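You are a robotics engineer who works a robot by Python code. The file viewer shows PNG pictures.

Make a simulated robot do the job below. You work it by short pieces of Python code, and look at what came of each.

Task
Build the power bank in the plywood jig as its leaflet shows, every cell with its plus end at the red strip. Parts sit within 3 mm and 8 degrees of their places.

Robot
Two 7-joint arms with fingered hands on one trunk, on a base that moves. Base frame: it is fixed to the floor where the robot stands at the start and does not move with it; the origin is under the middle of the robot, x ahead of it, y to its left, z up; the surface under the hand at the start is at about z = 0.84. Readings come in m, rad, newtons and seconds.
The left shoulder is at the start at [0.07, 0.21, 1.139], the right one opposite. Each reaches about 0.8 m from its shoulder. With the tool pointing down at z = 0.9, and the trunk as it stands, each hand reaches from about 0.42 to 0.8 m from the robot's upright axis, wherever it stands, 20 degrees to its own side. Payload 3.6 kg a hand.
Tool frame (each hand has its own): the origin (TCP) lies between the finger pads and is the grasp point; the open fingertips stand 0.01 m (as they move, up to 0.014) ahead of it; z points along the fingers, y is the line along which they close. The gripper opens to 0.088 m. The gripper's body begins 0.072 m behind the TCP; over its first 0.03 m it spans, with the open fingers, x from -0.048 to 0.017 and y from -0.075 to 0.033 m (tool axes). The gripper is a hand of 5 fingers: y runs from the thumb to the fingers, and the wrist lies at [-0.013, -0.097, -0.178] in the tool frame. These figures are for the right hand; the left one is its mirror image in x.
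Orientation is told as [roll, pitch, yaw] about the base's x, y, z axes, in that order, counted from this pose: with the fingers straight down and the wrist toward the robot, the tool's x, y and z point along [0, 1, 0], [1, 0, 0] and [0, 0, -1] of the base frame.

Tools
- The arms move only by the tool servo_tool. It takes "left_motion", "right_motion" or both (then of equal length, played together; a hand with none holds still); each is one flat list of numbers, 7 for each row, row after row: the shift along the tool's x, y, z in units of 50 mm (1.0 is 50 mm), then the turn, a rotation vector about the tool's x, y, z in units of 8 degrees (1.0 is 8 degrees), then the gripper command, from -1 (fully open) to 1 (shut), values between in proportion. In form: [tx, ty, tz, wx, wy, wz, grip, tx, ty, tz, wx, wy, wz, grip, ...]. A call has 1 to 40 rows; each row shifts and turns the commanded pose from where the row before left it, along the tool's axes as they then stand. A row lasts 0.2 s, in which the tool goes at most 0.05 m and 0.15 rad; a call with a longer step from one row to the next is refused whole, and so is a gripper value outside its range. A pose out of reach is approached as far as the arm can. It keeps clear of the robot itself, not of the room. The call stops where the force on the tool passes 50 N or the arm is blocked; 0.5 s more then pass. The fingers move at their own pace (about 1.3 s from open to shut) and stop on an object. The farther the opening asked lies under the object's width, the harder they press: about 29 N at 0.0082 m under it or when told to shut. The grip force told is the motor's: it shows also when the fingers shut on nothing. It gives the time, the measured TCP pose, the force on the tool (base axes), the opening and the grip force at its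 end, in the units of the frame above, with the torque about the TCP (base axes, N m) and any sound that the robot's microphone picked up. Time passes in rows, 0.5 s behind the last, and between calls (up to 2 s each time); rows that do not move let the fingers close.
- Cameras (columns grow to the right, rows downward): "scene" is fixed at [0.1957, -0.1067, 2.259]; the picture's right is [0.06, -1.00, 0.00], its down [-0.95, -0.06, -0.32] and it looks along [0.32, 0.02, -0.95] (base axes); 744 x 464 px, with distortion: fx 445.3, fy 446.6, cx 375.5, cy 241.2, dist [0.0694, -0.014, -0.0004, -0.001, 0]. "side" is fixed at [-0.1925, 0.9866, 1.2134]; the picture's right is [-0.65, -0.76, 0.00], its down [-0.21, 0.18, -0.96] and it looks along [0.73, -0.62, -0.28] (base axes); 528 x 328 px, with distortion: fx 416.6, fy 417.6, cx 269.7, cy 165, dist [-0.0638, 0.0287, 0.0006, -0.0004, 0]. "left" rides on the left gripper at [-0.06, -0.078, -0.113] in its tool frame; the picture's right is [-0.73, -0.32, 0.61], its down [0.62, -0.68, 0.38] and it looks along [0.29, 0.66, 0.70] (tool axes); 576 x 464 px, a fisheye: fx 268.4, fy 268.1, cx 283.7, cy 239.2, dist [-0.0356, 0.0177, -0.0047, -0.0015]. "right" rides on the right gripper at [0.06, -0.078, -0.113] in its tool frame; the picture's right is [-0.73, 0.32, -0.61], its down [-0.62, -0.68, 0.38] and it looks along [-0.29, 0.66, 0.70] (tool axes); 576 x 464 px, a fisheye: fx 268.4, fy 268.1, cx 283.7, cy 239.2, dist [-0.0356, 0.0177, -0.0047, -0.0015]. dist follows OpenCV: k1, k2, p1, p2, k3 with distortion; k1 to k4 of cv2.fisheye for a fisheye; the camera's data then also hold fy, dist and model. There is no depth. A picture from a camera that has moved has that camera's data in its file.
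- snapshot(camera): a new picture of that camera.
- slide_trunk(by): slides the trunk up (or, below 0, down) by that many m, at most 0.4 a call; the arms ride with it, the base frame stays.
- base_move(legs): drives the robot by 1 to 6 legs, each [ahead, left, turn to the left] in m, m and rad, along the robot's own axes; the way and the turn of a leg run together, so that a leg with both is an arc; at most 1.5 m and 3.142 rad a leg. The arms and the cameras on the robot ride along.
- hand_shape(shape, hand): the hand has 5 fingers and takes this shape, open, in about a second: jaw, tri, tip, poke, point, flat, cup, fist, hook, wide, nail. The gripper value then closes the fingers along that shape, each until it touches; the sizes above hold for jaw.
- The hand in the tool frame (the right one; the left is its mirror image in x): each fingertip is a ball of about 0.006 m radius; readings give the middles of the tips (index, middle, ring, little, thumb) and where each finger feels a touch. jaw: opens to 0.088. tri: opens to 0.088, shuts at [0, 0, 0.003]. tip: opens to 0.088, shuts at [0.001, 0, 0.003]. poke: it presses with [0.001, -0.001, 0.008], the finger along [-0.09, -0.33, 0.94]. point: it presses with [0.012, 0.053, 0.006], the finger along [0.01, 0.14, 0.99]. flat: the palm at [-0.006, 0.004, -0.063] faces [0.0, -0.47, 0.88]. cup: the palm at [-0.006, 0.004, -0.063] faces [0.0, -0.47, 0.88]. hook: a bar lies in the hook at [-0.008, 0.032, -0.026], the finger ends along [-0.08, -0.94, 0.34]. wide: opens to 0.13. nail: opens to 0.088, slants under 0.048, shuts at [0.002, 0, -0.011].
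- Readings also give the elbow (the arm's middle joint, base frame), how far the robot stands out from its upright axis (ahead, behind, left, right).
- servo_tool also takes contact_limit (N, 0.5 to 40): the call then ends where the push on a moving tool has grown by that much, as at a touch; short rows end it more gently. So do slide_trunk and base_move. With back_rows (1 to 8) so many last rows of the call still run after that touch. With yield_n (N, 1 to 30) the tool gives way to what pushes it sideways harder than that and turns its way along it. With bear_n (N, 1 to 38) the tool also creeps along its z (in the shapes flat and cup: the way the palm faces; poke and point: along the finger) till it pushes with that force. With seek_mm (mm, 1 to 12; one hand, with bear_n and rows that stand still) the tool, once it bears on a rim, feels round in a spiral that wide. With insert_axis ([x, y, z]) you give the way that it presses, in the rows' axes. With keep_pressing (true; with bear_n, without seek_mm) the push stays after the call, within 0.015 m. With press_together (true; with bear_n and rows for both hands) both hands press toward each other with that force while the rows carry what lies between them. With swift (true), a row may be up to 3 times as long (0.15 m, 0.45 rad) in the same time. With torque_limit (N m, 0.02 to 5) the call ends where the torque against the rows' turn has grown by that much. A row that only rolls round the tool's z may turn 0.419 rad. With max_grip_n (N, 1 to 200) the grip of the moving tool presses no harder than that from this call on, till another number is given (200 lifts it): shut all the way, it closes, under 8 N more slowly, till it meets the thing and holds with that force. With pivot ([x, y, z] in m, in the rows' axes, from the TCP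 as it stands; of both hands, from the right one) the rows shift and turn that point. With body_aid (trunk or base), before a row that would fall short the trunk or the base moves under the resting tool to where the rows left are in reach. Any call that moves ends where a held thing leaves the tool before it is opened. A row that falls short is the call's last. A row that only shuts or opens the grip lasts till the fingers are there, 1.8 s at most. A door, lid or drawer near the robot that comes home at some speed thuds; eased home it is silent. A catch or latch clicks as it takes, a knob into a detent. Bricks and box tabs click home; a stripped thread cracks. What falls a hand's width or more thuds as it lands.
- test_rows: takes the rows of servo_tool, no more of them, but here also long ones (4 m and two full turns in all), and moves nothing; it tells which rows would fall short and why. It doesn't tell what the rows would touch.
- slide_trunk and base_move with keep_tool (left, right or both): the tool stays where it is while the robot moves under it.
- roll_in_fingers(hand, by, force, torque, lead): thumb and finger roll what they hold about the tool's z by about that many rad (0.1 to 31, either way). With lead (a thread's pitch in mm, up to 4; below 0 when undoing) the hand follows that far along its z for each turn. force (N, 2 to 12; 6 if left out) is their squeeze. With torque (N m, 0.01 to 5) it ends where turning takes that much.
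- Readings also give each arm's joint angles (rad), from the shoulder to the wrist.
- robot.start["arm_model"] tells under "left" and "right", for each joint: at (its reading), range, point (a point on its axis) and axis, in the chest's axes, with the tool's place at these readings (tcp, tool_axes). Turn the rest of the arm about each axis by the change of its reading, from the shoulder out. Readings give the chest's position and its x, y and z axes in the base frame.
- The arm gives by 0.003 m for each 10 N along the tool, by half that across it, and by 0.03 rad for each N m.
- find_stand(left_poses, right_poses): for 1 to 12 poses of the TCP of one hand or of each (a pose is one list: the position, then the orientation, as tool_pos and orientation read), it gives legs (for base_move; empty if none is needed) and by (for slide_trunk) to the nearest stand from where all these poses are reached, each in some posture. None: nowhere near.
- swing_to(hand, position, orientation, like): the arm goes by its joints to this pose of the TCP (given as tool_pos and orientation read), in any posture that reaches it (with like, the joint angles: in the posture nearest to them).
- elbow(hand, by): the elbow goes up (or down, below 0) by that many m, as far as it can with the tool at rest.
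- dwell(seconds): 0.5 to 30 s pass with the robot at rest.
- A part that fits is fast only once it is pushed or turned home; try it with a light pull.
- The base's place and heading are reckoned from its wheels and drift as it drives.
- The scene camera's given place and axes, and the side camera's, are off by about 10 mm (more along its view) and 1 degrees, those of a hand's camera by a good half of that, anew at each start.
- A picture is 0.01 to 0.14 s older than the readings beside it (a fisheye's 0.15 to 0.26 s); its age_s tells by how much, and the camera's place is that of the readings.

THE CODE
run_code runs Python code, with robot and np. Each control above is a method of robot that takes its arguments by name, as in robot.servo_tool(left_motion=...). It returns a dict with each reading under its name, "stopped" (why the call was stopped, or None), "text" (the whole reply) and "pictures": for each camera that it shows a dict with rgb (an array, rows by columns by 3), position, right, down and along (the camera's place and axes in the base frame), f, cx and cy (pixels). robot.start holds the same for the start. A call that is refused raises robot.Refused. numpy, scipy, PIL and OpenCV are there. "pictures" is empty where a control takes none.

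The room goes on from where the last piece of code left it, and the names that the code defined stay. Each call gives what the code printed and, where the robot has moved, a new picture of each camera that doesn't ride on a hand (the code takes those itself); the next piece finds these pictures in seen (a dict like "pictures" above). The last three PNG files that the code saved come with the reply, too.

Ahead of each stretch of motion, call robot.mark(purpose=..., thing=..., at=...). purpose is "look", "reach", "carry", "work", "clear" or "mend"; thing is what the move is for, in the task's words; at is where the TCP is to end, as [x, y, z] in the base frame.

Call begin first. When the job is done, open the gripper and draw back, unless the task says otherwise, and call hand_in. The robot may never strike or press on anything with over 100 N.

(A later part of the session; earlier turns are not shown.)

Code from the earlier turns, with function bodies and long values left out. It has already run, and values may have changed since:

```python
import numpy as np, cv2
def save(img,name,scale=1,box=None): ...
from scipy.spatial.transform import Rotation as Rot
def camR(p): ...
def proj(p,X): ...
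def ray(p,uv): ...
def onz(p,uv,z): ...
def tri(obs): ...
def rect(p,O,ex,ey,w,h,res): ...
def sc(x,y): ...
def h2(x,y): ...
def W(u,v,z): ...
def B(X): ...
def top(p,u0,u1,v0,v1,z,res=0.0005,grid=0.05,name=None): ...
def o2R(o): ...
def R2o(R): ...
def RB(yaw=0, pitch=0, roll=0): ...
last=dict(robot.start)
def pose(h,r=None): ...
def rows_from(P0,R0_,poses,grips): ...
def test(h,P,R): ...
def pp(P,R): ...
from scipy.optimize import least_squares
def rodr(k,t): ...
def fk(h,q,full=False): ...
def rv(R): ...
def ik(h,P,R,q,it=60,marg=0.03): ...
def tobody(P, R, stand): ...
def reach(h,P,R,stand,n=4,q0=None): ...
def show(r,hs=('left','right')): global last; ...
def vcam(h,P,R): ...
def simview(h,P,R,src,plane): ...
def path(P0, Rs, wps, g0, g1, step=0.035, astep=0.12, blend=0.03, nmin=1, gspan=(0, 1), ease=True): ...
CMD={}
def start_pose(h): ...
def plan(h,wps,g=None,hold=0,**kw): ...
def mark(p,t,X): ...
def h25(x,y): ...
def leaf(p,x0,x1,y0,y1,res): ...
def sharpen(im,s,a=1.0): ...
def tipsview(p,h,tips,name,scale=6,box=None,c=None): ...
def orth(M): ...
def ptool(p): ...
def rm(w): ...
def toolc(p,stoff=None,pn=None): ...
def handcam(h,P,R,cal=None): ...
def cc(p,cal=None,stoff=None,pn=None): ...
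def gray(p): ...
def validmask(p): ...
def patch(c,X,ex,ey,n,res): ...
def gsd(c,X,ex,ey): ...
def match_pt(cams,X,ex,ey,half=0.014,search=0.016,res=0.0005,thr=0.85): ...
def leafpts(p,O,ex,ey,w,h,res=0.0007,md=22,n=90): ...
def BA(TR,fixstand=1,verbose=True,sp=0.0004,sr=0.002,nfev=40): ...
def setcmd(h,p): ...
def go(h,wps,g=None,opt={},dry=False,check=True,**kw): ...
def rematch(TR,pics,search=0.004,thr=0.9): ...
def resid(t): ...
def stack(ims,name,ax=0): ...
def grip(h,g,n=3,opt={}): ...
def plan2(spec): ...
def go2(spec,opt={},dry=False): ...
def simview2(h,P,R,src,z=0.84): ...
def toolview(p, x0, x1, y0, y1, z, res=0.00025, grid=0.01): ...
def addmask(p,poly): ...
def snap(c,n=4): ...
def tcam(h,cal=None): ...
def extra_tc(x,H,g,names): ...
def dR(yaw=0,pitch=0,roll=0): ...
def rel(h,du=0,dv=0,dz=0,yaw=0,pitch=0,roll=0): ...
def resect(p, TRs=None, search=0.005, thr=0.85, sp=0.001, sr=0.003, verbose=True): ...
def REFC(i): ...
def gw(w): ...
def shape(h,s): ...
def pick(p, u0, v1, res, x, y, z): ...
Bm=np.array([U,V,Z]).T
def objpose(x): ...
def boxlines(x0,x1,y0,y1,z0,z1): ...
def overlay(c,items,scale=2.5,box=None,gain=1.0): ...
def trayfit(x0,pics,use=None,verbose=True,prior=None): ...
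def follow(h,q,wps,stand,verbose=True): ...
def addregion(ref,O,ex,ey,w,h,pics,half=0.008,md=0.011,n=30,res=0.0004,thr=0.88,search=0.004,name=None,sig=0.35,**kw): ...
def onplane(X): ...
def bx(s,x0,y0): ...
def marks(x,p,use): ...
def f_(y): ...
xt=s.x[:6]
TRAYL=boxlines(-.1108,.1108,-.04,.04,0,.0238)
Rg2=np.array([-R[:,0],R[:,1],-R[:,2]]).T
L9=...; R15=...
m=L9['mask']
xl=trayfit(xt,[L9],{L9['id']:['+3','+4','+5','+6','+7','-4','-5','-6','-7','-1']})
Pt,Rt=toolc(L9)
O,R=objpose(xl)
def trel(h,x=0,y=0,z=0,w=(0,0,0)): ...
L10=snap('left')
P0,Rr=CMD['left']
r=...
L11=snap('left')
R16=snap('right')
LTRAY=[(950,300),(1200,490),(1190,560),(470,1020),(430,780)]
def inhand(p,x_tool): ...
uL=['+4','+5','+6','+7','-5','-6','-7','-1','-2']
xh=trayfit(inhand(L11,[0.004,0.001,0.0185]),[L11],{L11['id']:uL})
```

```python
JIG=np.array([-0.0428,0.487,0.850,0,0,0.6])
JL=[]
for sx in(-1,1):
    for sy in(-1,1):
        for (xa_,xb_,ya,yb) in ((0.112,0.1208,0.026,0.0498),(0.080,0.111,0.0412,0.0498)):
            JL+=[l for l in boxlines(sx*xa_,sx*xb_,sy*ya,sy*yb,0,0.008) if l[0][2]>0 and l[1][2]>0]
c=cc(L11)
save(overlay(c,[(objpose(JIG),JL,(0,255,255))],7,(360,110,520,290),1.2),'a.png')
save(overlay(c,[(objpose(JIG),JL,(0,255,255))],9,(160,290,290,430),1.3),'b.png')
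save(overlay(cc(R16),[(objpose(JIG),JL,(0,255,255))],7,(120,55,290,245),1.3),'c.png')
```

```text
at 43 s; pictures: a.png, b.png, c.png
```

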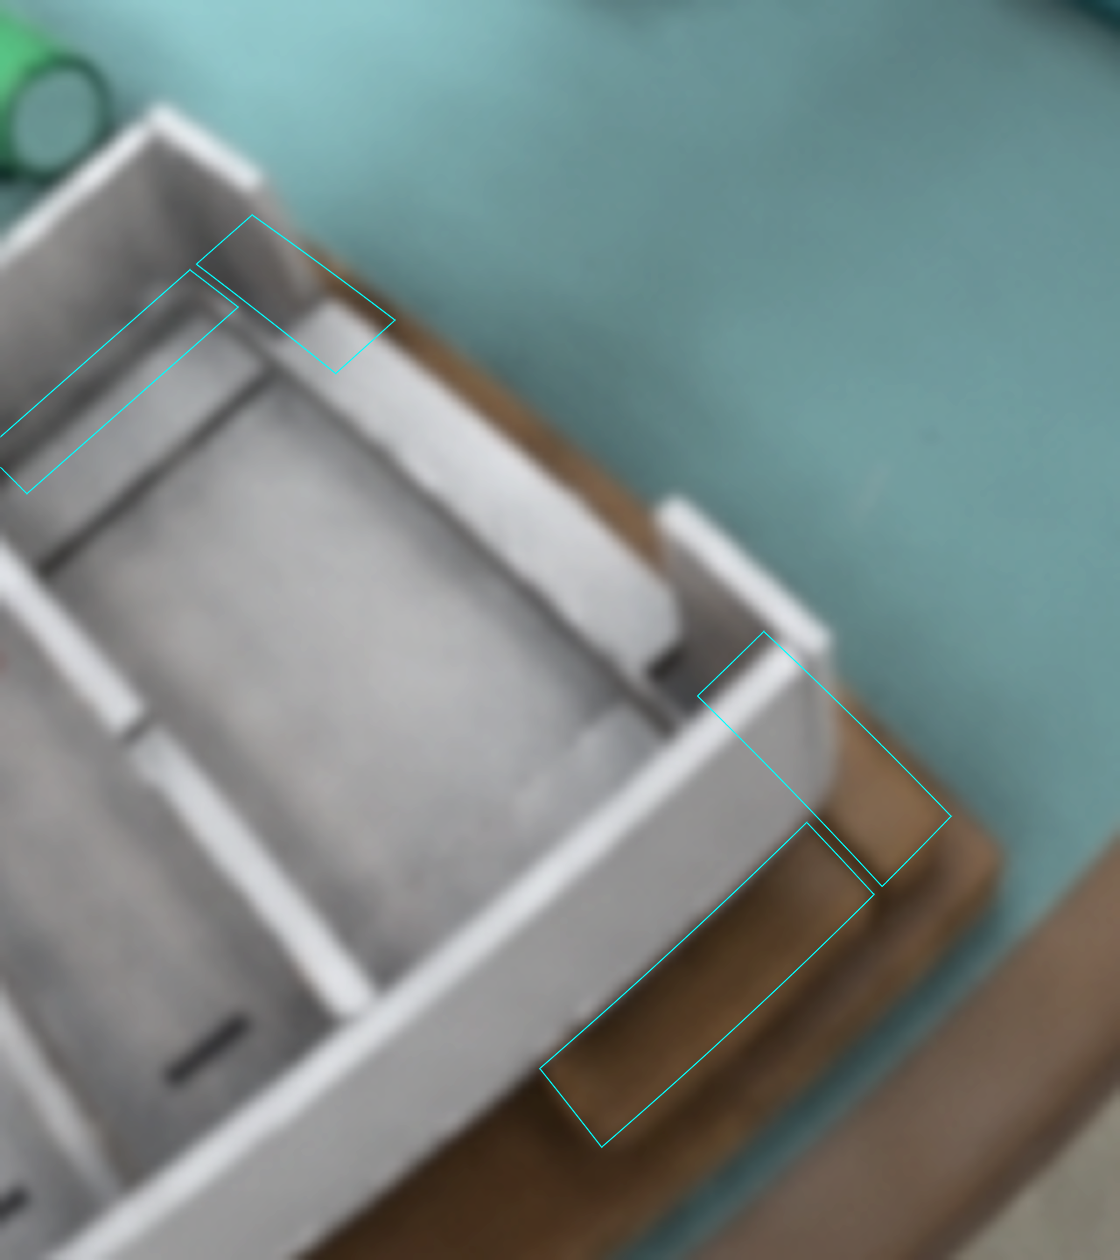

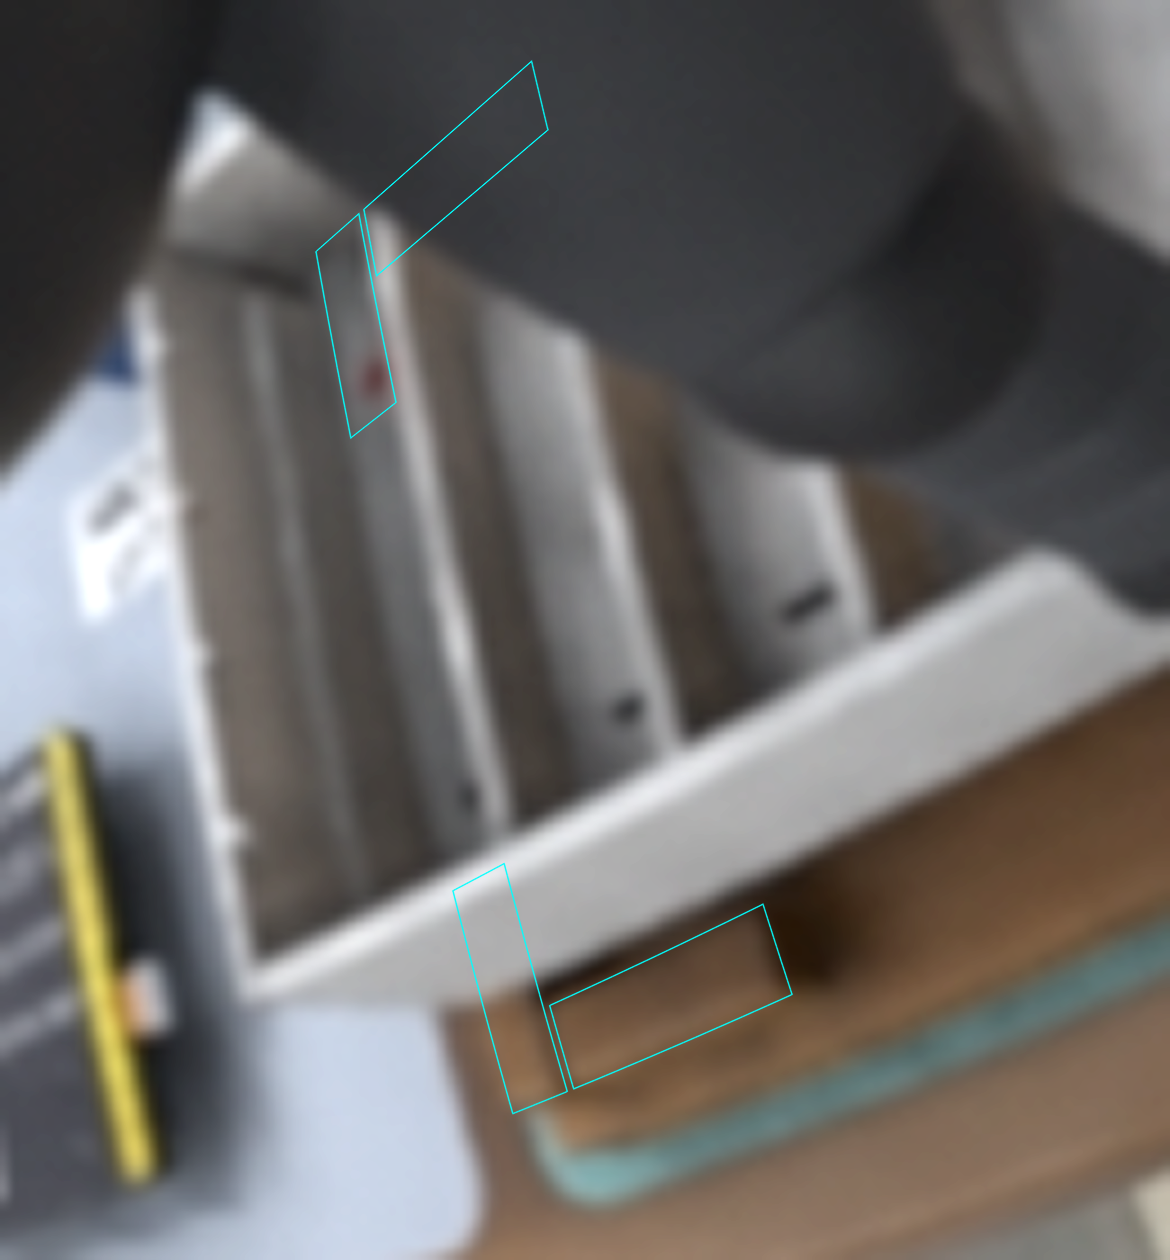

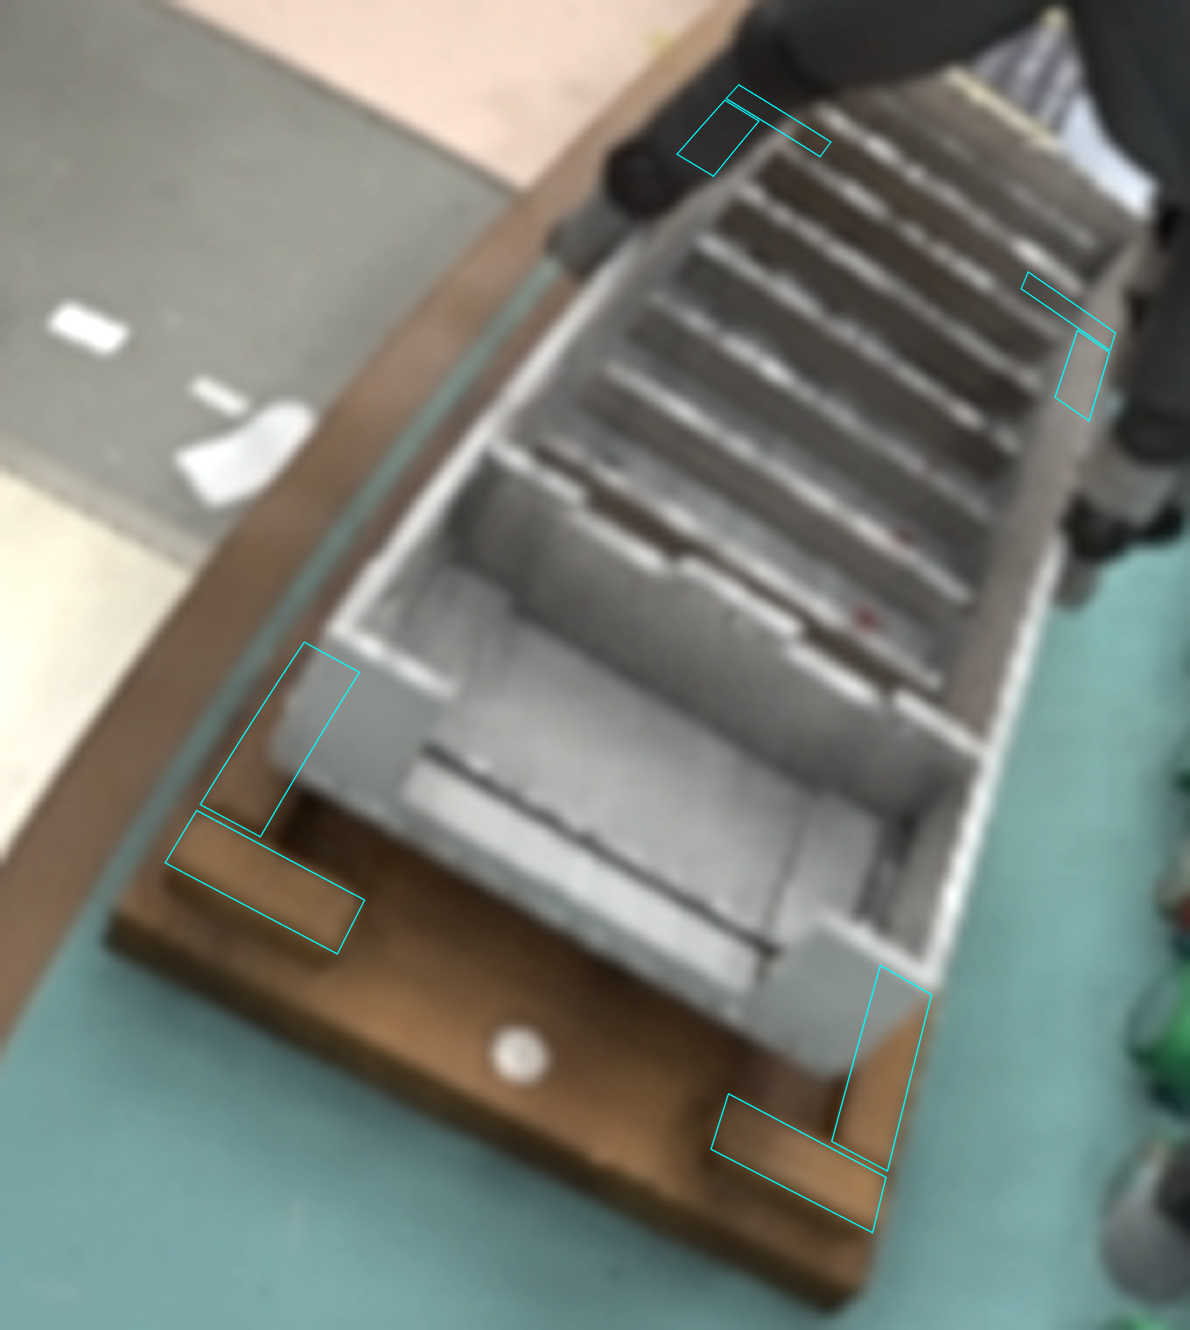

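```python
def fitpts(x0,pts,lines=[],fixed=None,verbose=True):
    C={p['id']:cc(p) for p,*_ in pts+lines};x0=np.array(x0,float);free=[i for i in range(6) if not fixed or i not in fixed]
    def f(y):
        x=x0.copy();x[free]=y;O,R=objpose(x);e=[]
        for p,uv,q in pts:e+=list((proj(C[p['id']],O+R@np.array(q))-uv)/0.5)
        for p,uv,a,b in lines:
            Q=proj(C[p['id']],O+np.linspace(a,b,60)@R.T);k=min(np.argmin(np.linalg.norm(Q-uv,axis=1)),58);d=Q[k+1]-Q[k];d/=np.linalg.norm(d)
            e.append(((uv-Q[k])@np.array([-d[1],d[0]]))/0.5)
        return np.array(e)
    s=least_squares(f,x0[free],x_scale=np.array([1e-3]*3+[.3]*3)[free],loss='soft_l1');x=x0.copy();x[free]=s.x
    if verbose:print(np.round(x[:3]*1000,1),np.round(x[3:],2),'sd',np.round(np.sqrt(np.diag(np.linalg.inv(s.jac.T@s.jac)))*np.array([1e3]*3+[1]*3)[free],2),'res px',np.round(s.fun*0.5,1))
    return x
TL,TW,TH=0.1108,0.04,0.0238
a=bx(7,360,110);b=bx(9,160,290);d=bx(7,120,55)
pts=[(L11,a(160,103),(TL,TW,TH)),(L11,a(832,640),(TL,-TW,TH)),(L11,a(836,790),(TL,-TW,0)),(L11,b(243,998),(-TL,-TW,TH)),(L11,b(495,1005),(-TL,-TW,0)),
(R16,d(326,637),(TL,-TW,TH)),(R16,d(940,985),(TL,TW,TH)),(R16,d(268,762),(TL,-TW,0)),(R16,d(832,1085),(TL,TW,0))]
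lines=[(R16,d(1000,100),(-TL+.001,-TW,TH),(-TL+.001,TW,TH)),(R16,d(570,320),(-TL,-TW+.001,TH),(TL,-TW+.001,TH)),(R16,d(1045,570),(-TL,TW-.001,TH),(TL,TW-.001,TH)),(L11,b(210,163),(-TL,TW-.001,TH),(TL,TW-.001,TH)),(L11,b(950,765),(-TL,-TW,0),(TL,-TW,0)),(L11,a(400,1175),(-TL,-TW,0),(TL,-TW,0))]
xh=fitpts(xh,pts,lines)
Sd5=snap('side');save(overlay(cc(Sd5),[(objpose(xh),TRAYL,(255,255,0)),(objpose(JIG),JL,(0,255,255))],12,(295,155,385,220)),'a.png')
```

```text
[-42.1 483.9 868. ] [-0.28 -0.67 -0.44] sd [0.23 0.2  0.49 0.37 0.27 0.11] res px [-0.4 -0.6 -0.6 -0.4 -0.2  0.7  0.8  0.4 -2.3 -0.1 -0.3 -1.  -0.3  0.8
 -1.2  0.2 -0.1  0.2 -1.4  0.   0.8  0.9 -1.2 -0.1]
at 43 s; pictures: a.png
```

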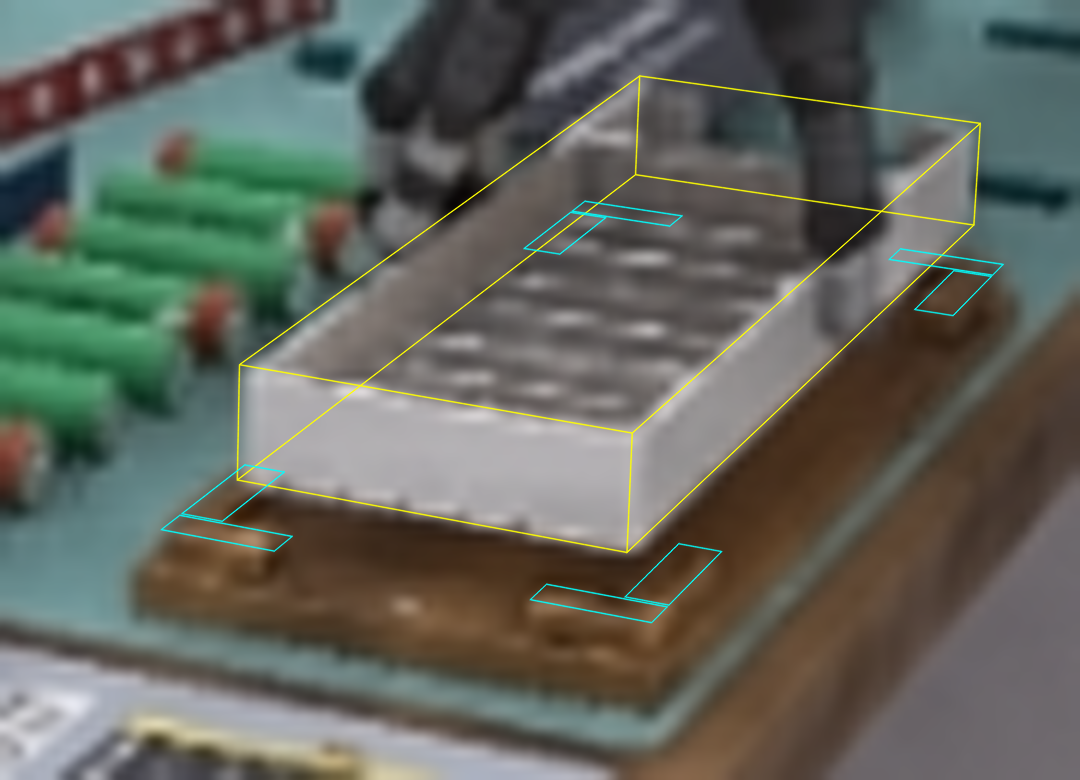

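```python
CMD['left']=toolc(L11)
def held_after(x,p0,p1):
    O,R=objpose(x);P0,R0_=toolc(p0);P1,R1_=toolc(p1);D=R1_@R0_.T
    return np.r_[B(P1+D@(O-P0)),np.degrees(Rot.from_matrix(Bm.T@D@R).as_euler('xyz'))]
r=go('left',[rel('left',-0.0006,0.0031,-0.0075,yaw=1.04,roll=0.55,pitch=-0.25)],nmin=3)
L12=snap('left');R17=snap('right');L12['mask']=L11['mask'];R17['mask']=R16['mask']
resect(L12);resect(R17);print(B(CMD['left'][0]))
xh2=held_after(xh,L11,L12);print(np.round(xh2[:3]*1000,1),np.round(xh2[3:],2))
it=[(objpose(JIG),JL,(0,255,255)),(objpose(xh2),TRAYL,(255,255,0))]
save(overlay(cc(L12),it,4,(150,110,520,430),1.2),'a.png')
save(overlay(cc(R17),it,7,(120,55,290,245),1.3),'c.png')
```

```text
left uvz [-39.3 486.8 875.1] rpy [0.4 0.1 1.7] F [ 0.1 -0.7 -1.1] w 0.0765 gf 15.8 q [1.634, 0.922, -1.932, 2.339, 0.723, -1.11, 1.356]
{'time_s': 44.5, "left joints allow a turn about the tool's z of": [3.665, -2.094], 'stops so far': '1, the hardest at 60 N'} {'left_touch': [[-0.0051, 0.0398, -0.0051], [0.0091, 0.0403, 0.0032], [0.0227, 0.04, 0.0003], None, [0.0001, -0.0402, -0.005]]}
  err mm [ 0.3  0.1 -3.2] deg [-0.41 -0.3   0.89]
left 43 n 76 med 0.15 corr [ 0.5 -0.8  2.6] [ 0.26  0.13 -0.28] sd [0.3 0.4 0.4] tool [-40.2 485.9 877.3] [ 0.49 -0.12  1.19]
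right 44 n 36 med 0.07 corr [ 0.9 -0.1  0.1] [-0.01 -0.06  0.02] sd [0.3 0.2 0.6] tool [153.3 533.3 920.7] [-0.27 -0.21 74.45]
[-0.03956057  0.48668524  0.87827203]
[-43.5 486.1 859.5] [-0.21 -0.32  1.02]
at 44 s; pictures: scene, side, a.png, c.png
```

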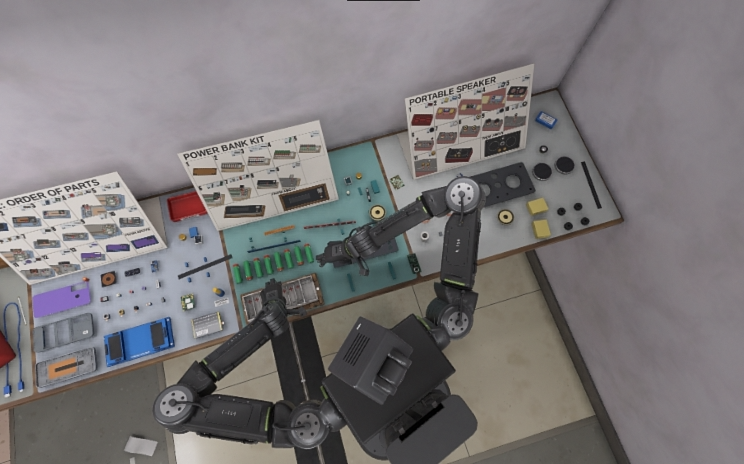

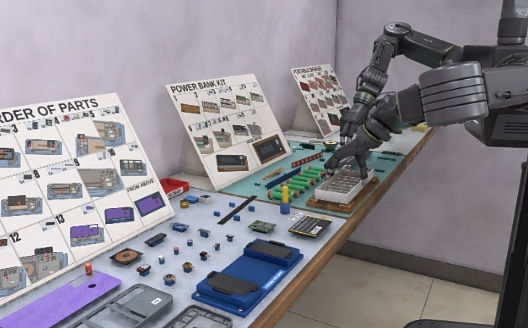

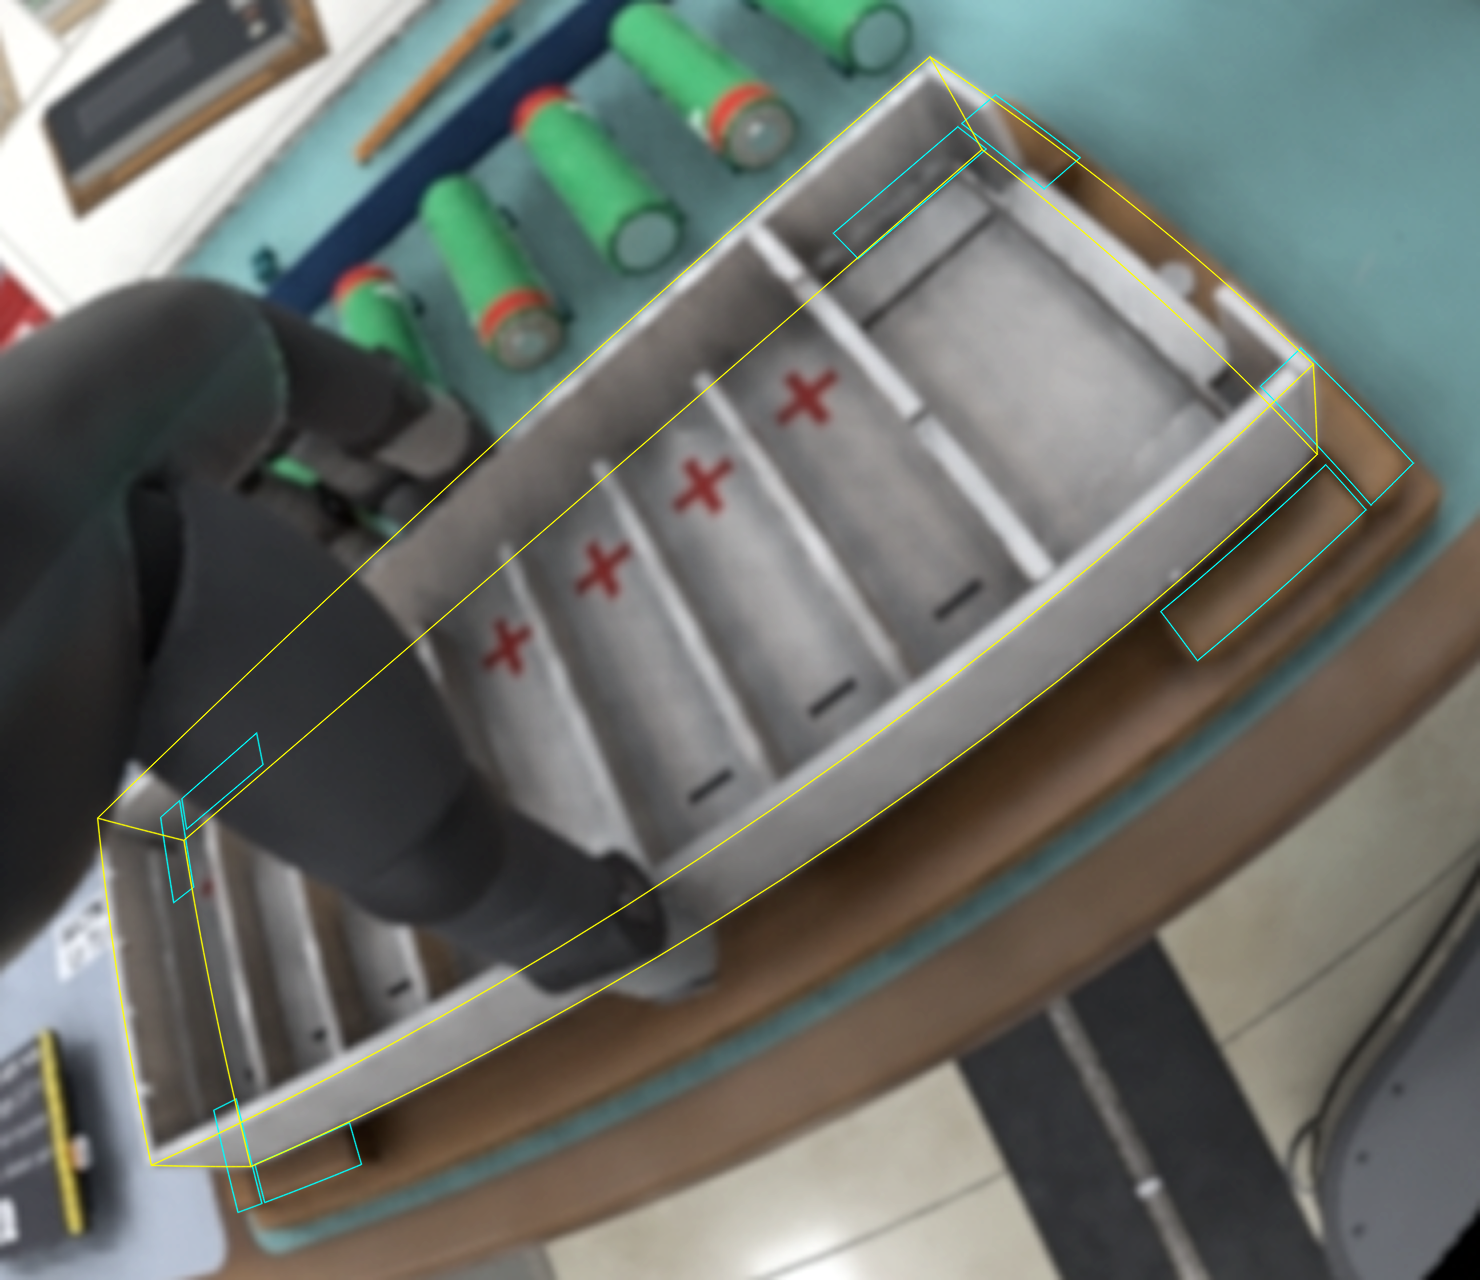

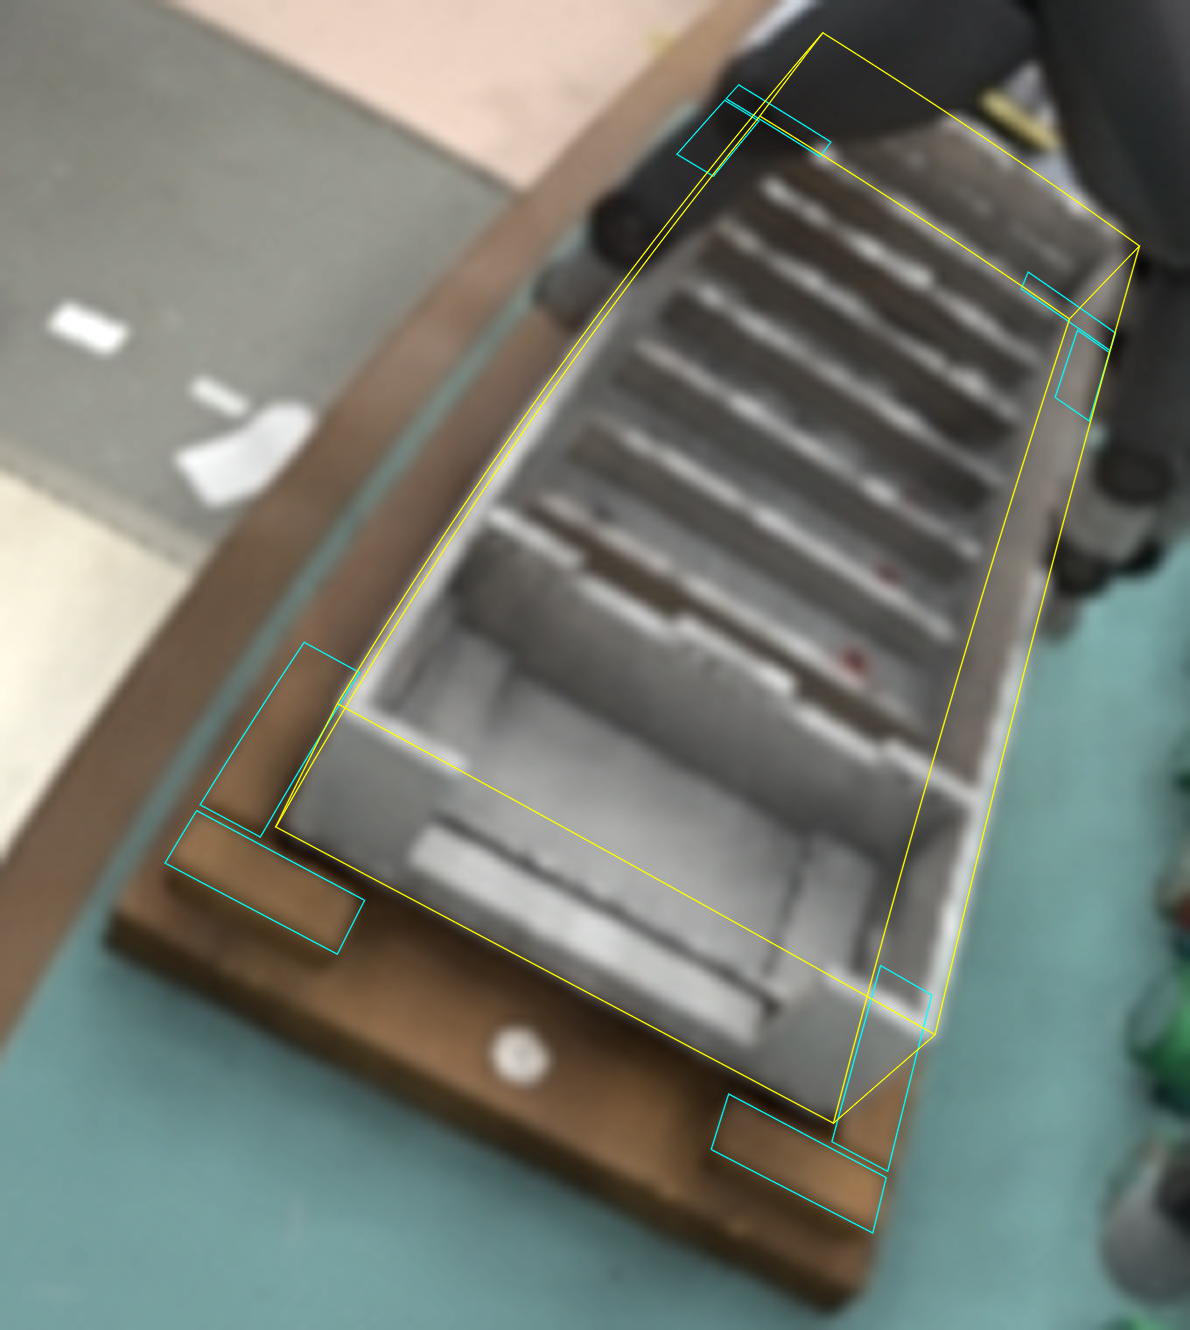

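```python
CMD['left']=toolc(L12)
r=go('left',[rel('left',0.0007,0.0008,-0.0005,yaw=-0.35,roll=0.3),rel('left',0.0007,0.0008,-0.014,yaw=-0.35,roll=0.3)],step=0.002,astep=0.005,blend=0.0003,ease=False,opt=dict(contact_limit=4))
L13=snap('left');R18=snap('right');L13['mask']=L11['mask'];R18['mask']=R16['mask']
resect(L13);resect(R18)
xh3=held_after(xh,L11,L13);print(np.round(xh3[:3]*1000,1),np.round(xh3[3:],2))
it=[(objpose(JIG),JL,(0,255,255)),(objpose(JIG),TRAYL,(255,255,0))]
save(overlay(cc(L13),it,4,(150,110,520,430),1.2),'a.png')
save(overlay(cc(R18),it,7,(120,55,290,245),1.3),'c.png')
```

```text
STOPPED stopped in row 4 (left hand): the force on the tool changed by as much as was asked; the commanded pose now lies on the row's line, as far along as the tool got
left uvz [-39.1 489.2 875.1] rpy [ 0.6 -0.3  1.8] F [-0.3  0.2 -1.6] w 0.0769 gf 16.0 q [1.63, 0.915, -1.927, 2.335, 0.717, -1.117, 1.36]
{'time_s': 45.9, "left joints allow a turn about the tool's z of": [3.665, -2.094], 'stops so far': '1, the hardest at 60 N', 'stopped in row 4 (left hand)': "the force on the tool changed by as much as was asked; the commanded pose now lies on the row's line, as far along as the tool got"} {'left_touch': [[-0.0053, 0.0405, -0.0051], [0.0096, 0.041, 0.0032], [0.0226, 0.0408, 0.0006], None, [-0.0001, -0.0397, -0.0048]]}
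  err mm [ 0.5  2.5 11.8] deg [ 0.17 -0.22  0.93]
left 45 n 75 med 0.15 corr [ 1.2 -1.2  1.8] [ 0.01  0.09 -0.01] sd [0.3 0.4 0.4] tool [-39.9 487.6 876.6] [ 0.68 -0.13  1.57]
right 46 n 36 med 0.07 corr [ 0.9 -0.2  0.1] [-0.02 -0.05  0.  ] sd [0.3 0.2 0.6] tool [153.4 533.2 920.6] [-0.25 -0.2  74.44]
[-43.2 487.9 858.8] [-0.2  -0.14  1.4 ]
at 46 s; pictures: scene, side, a.png, c.png
```

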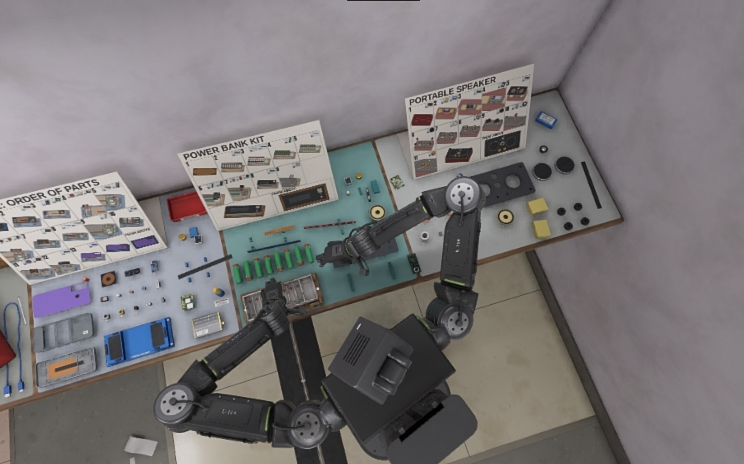

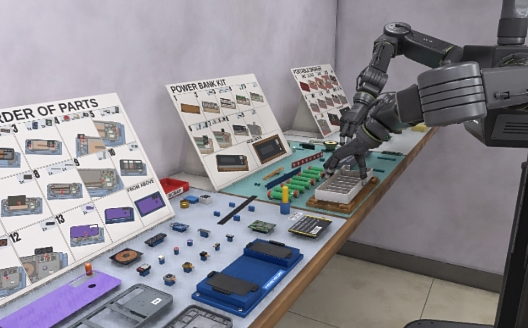

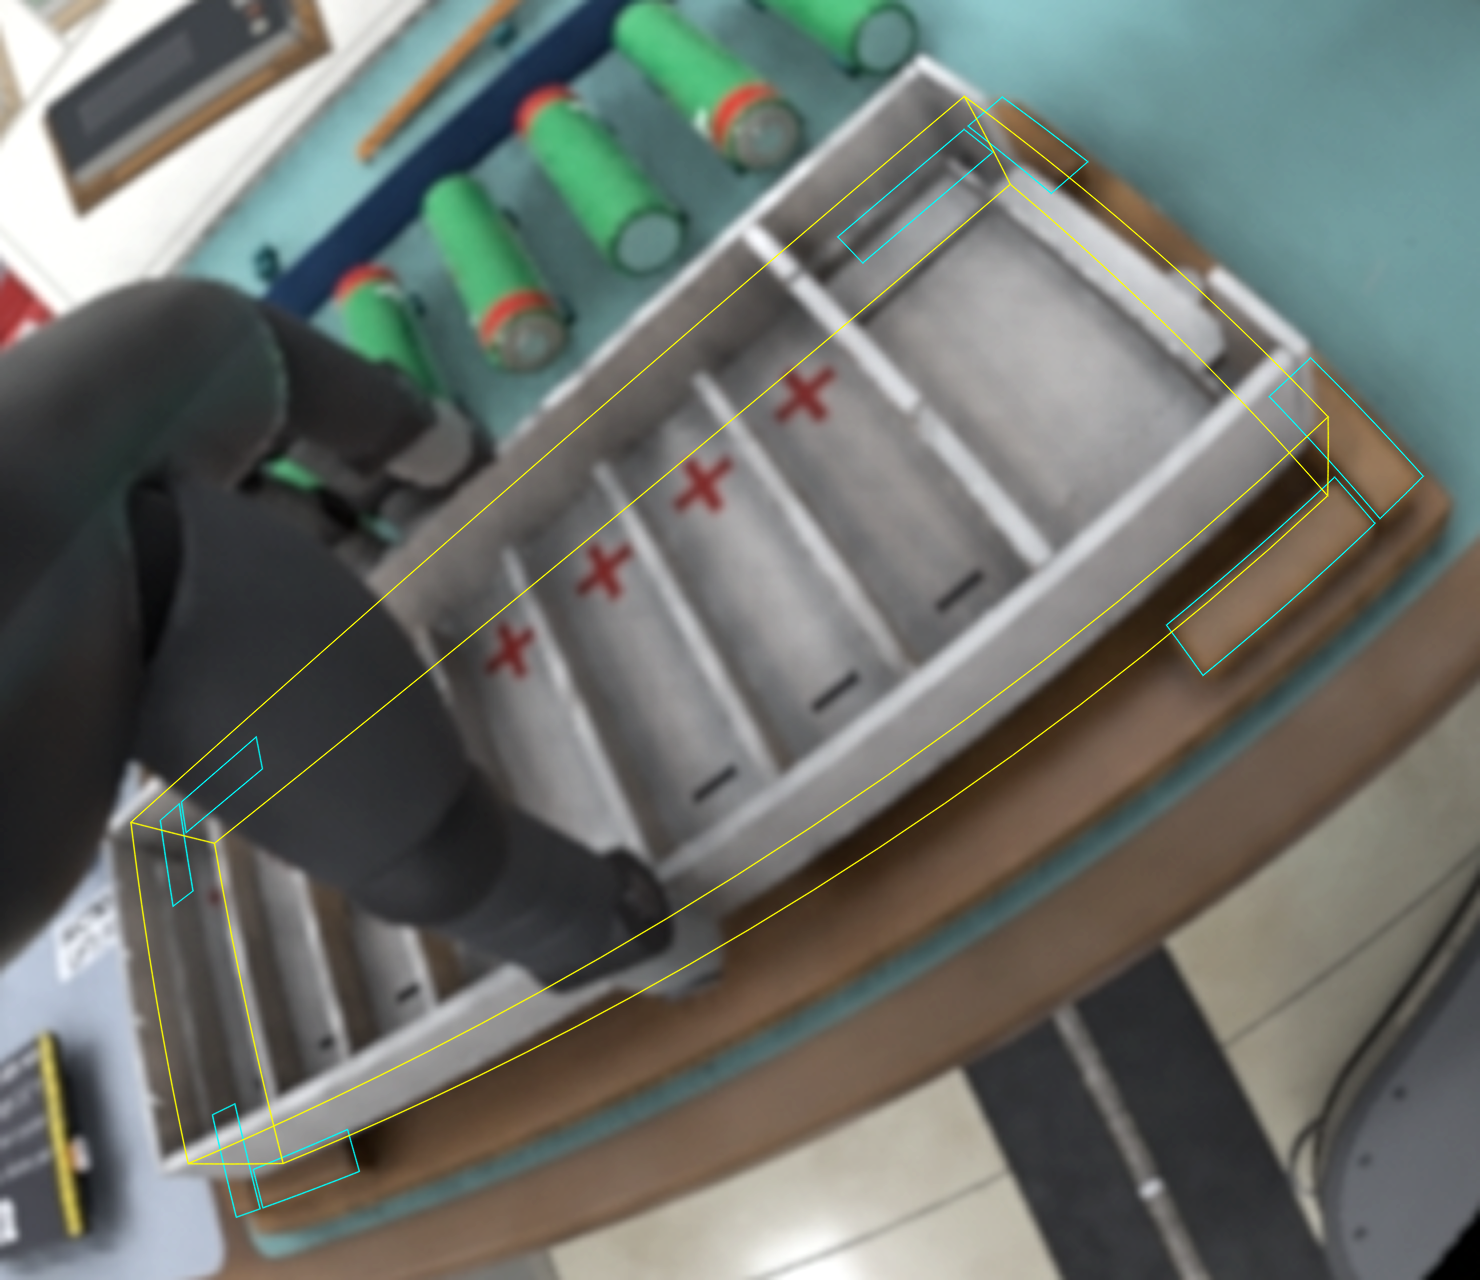

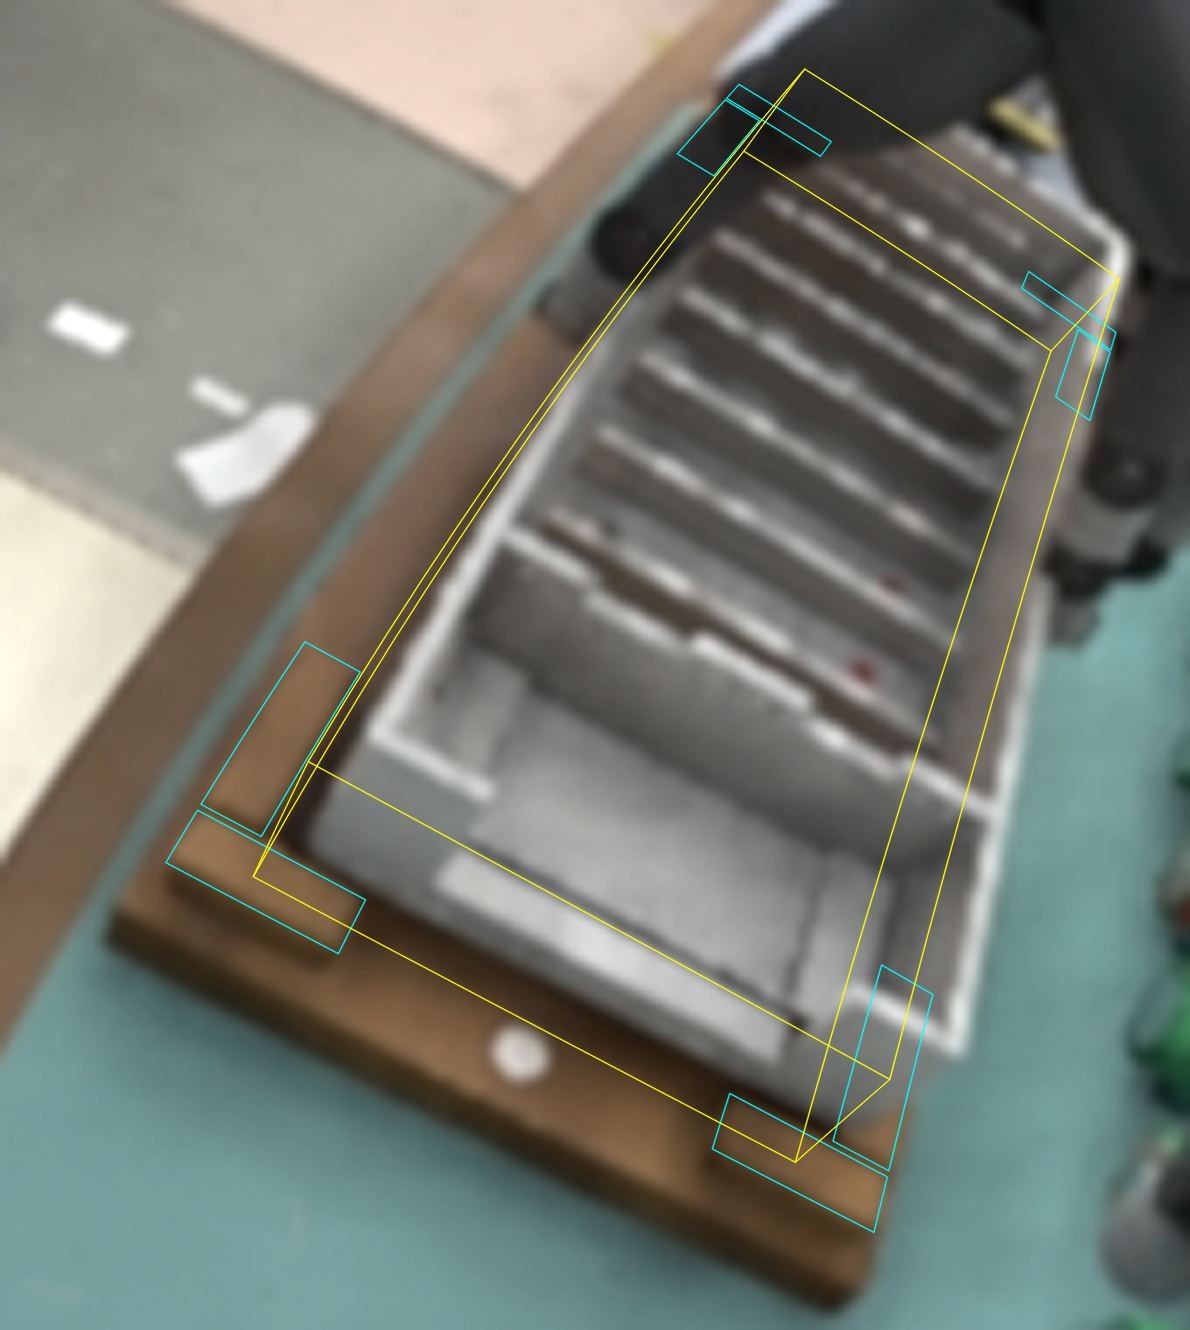

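```python
print(last['left_wrist_torque'])
a=bx(4,150,110);d=bx(7,120,55)
pts=[(L13,a(922,56),(TL,TW,TH)),(L13,a(1309,345),(TL,-TW,TH)),(L13,a(1313,428),(TL,-TW,0)),(L13,a(161,1170),(-TL,-TW,TH)),
(R18,d(368,737),(TL,-TW,TH)),(R18,d(963,1057),(TL,TW,TH)),(R18,d(305,845),(TL,-TW,0)),(R18,d(855,1133),(TL,TW,0)),(R18,d(1131,243),(-TL,TW,TH))]
lines=[(L13,a(1000,705),(-TL,-TW,0),(TL,-TW,0)),(L13,a(450,1078),(-TL,-TW,0),(TL,-TW,0)),(R18,d(540,440),(-TL,-TW+.001,TH),(TL,-TW+.001,TH))]
xh4=fitpts(xh3,pts,lines)
it=[(objpose(JIG),JL,(0,255,255)),(objpose(xh4),TRAYL,(255,255,0))]
save(overlay(cc(L13),it,4,(150,110,520,430),1.2),'a.png')
save(overlay(cc(R18),it,7,(120,55,290,245),1.3),'c.png')
save(overlay(cc(snap('side')),it,12,(295,155,385,220)),'b.png')
```

```text
[-0.04, -0.03, 0.02]
[-42.7 487.9 858.2] [-0.8  -0.52  2.38] sd [0.24 0.24 0.38 0.39 0.19 0.13] res px [-0.3 -0.6 -0.8 -0.4  0.1  2.1 -0.4  0.4 -0.2 -0.3 -0.1 -0.2 -0.6  1.5
  0.4  1.2 -0.   0.9 -2.2  0.   0.7]
at 46 s; pictures: a.png, c.png, b.png
```

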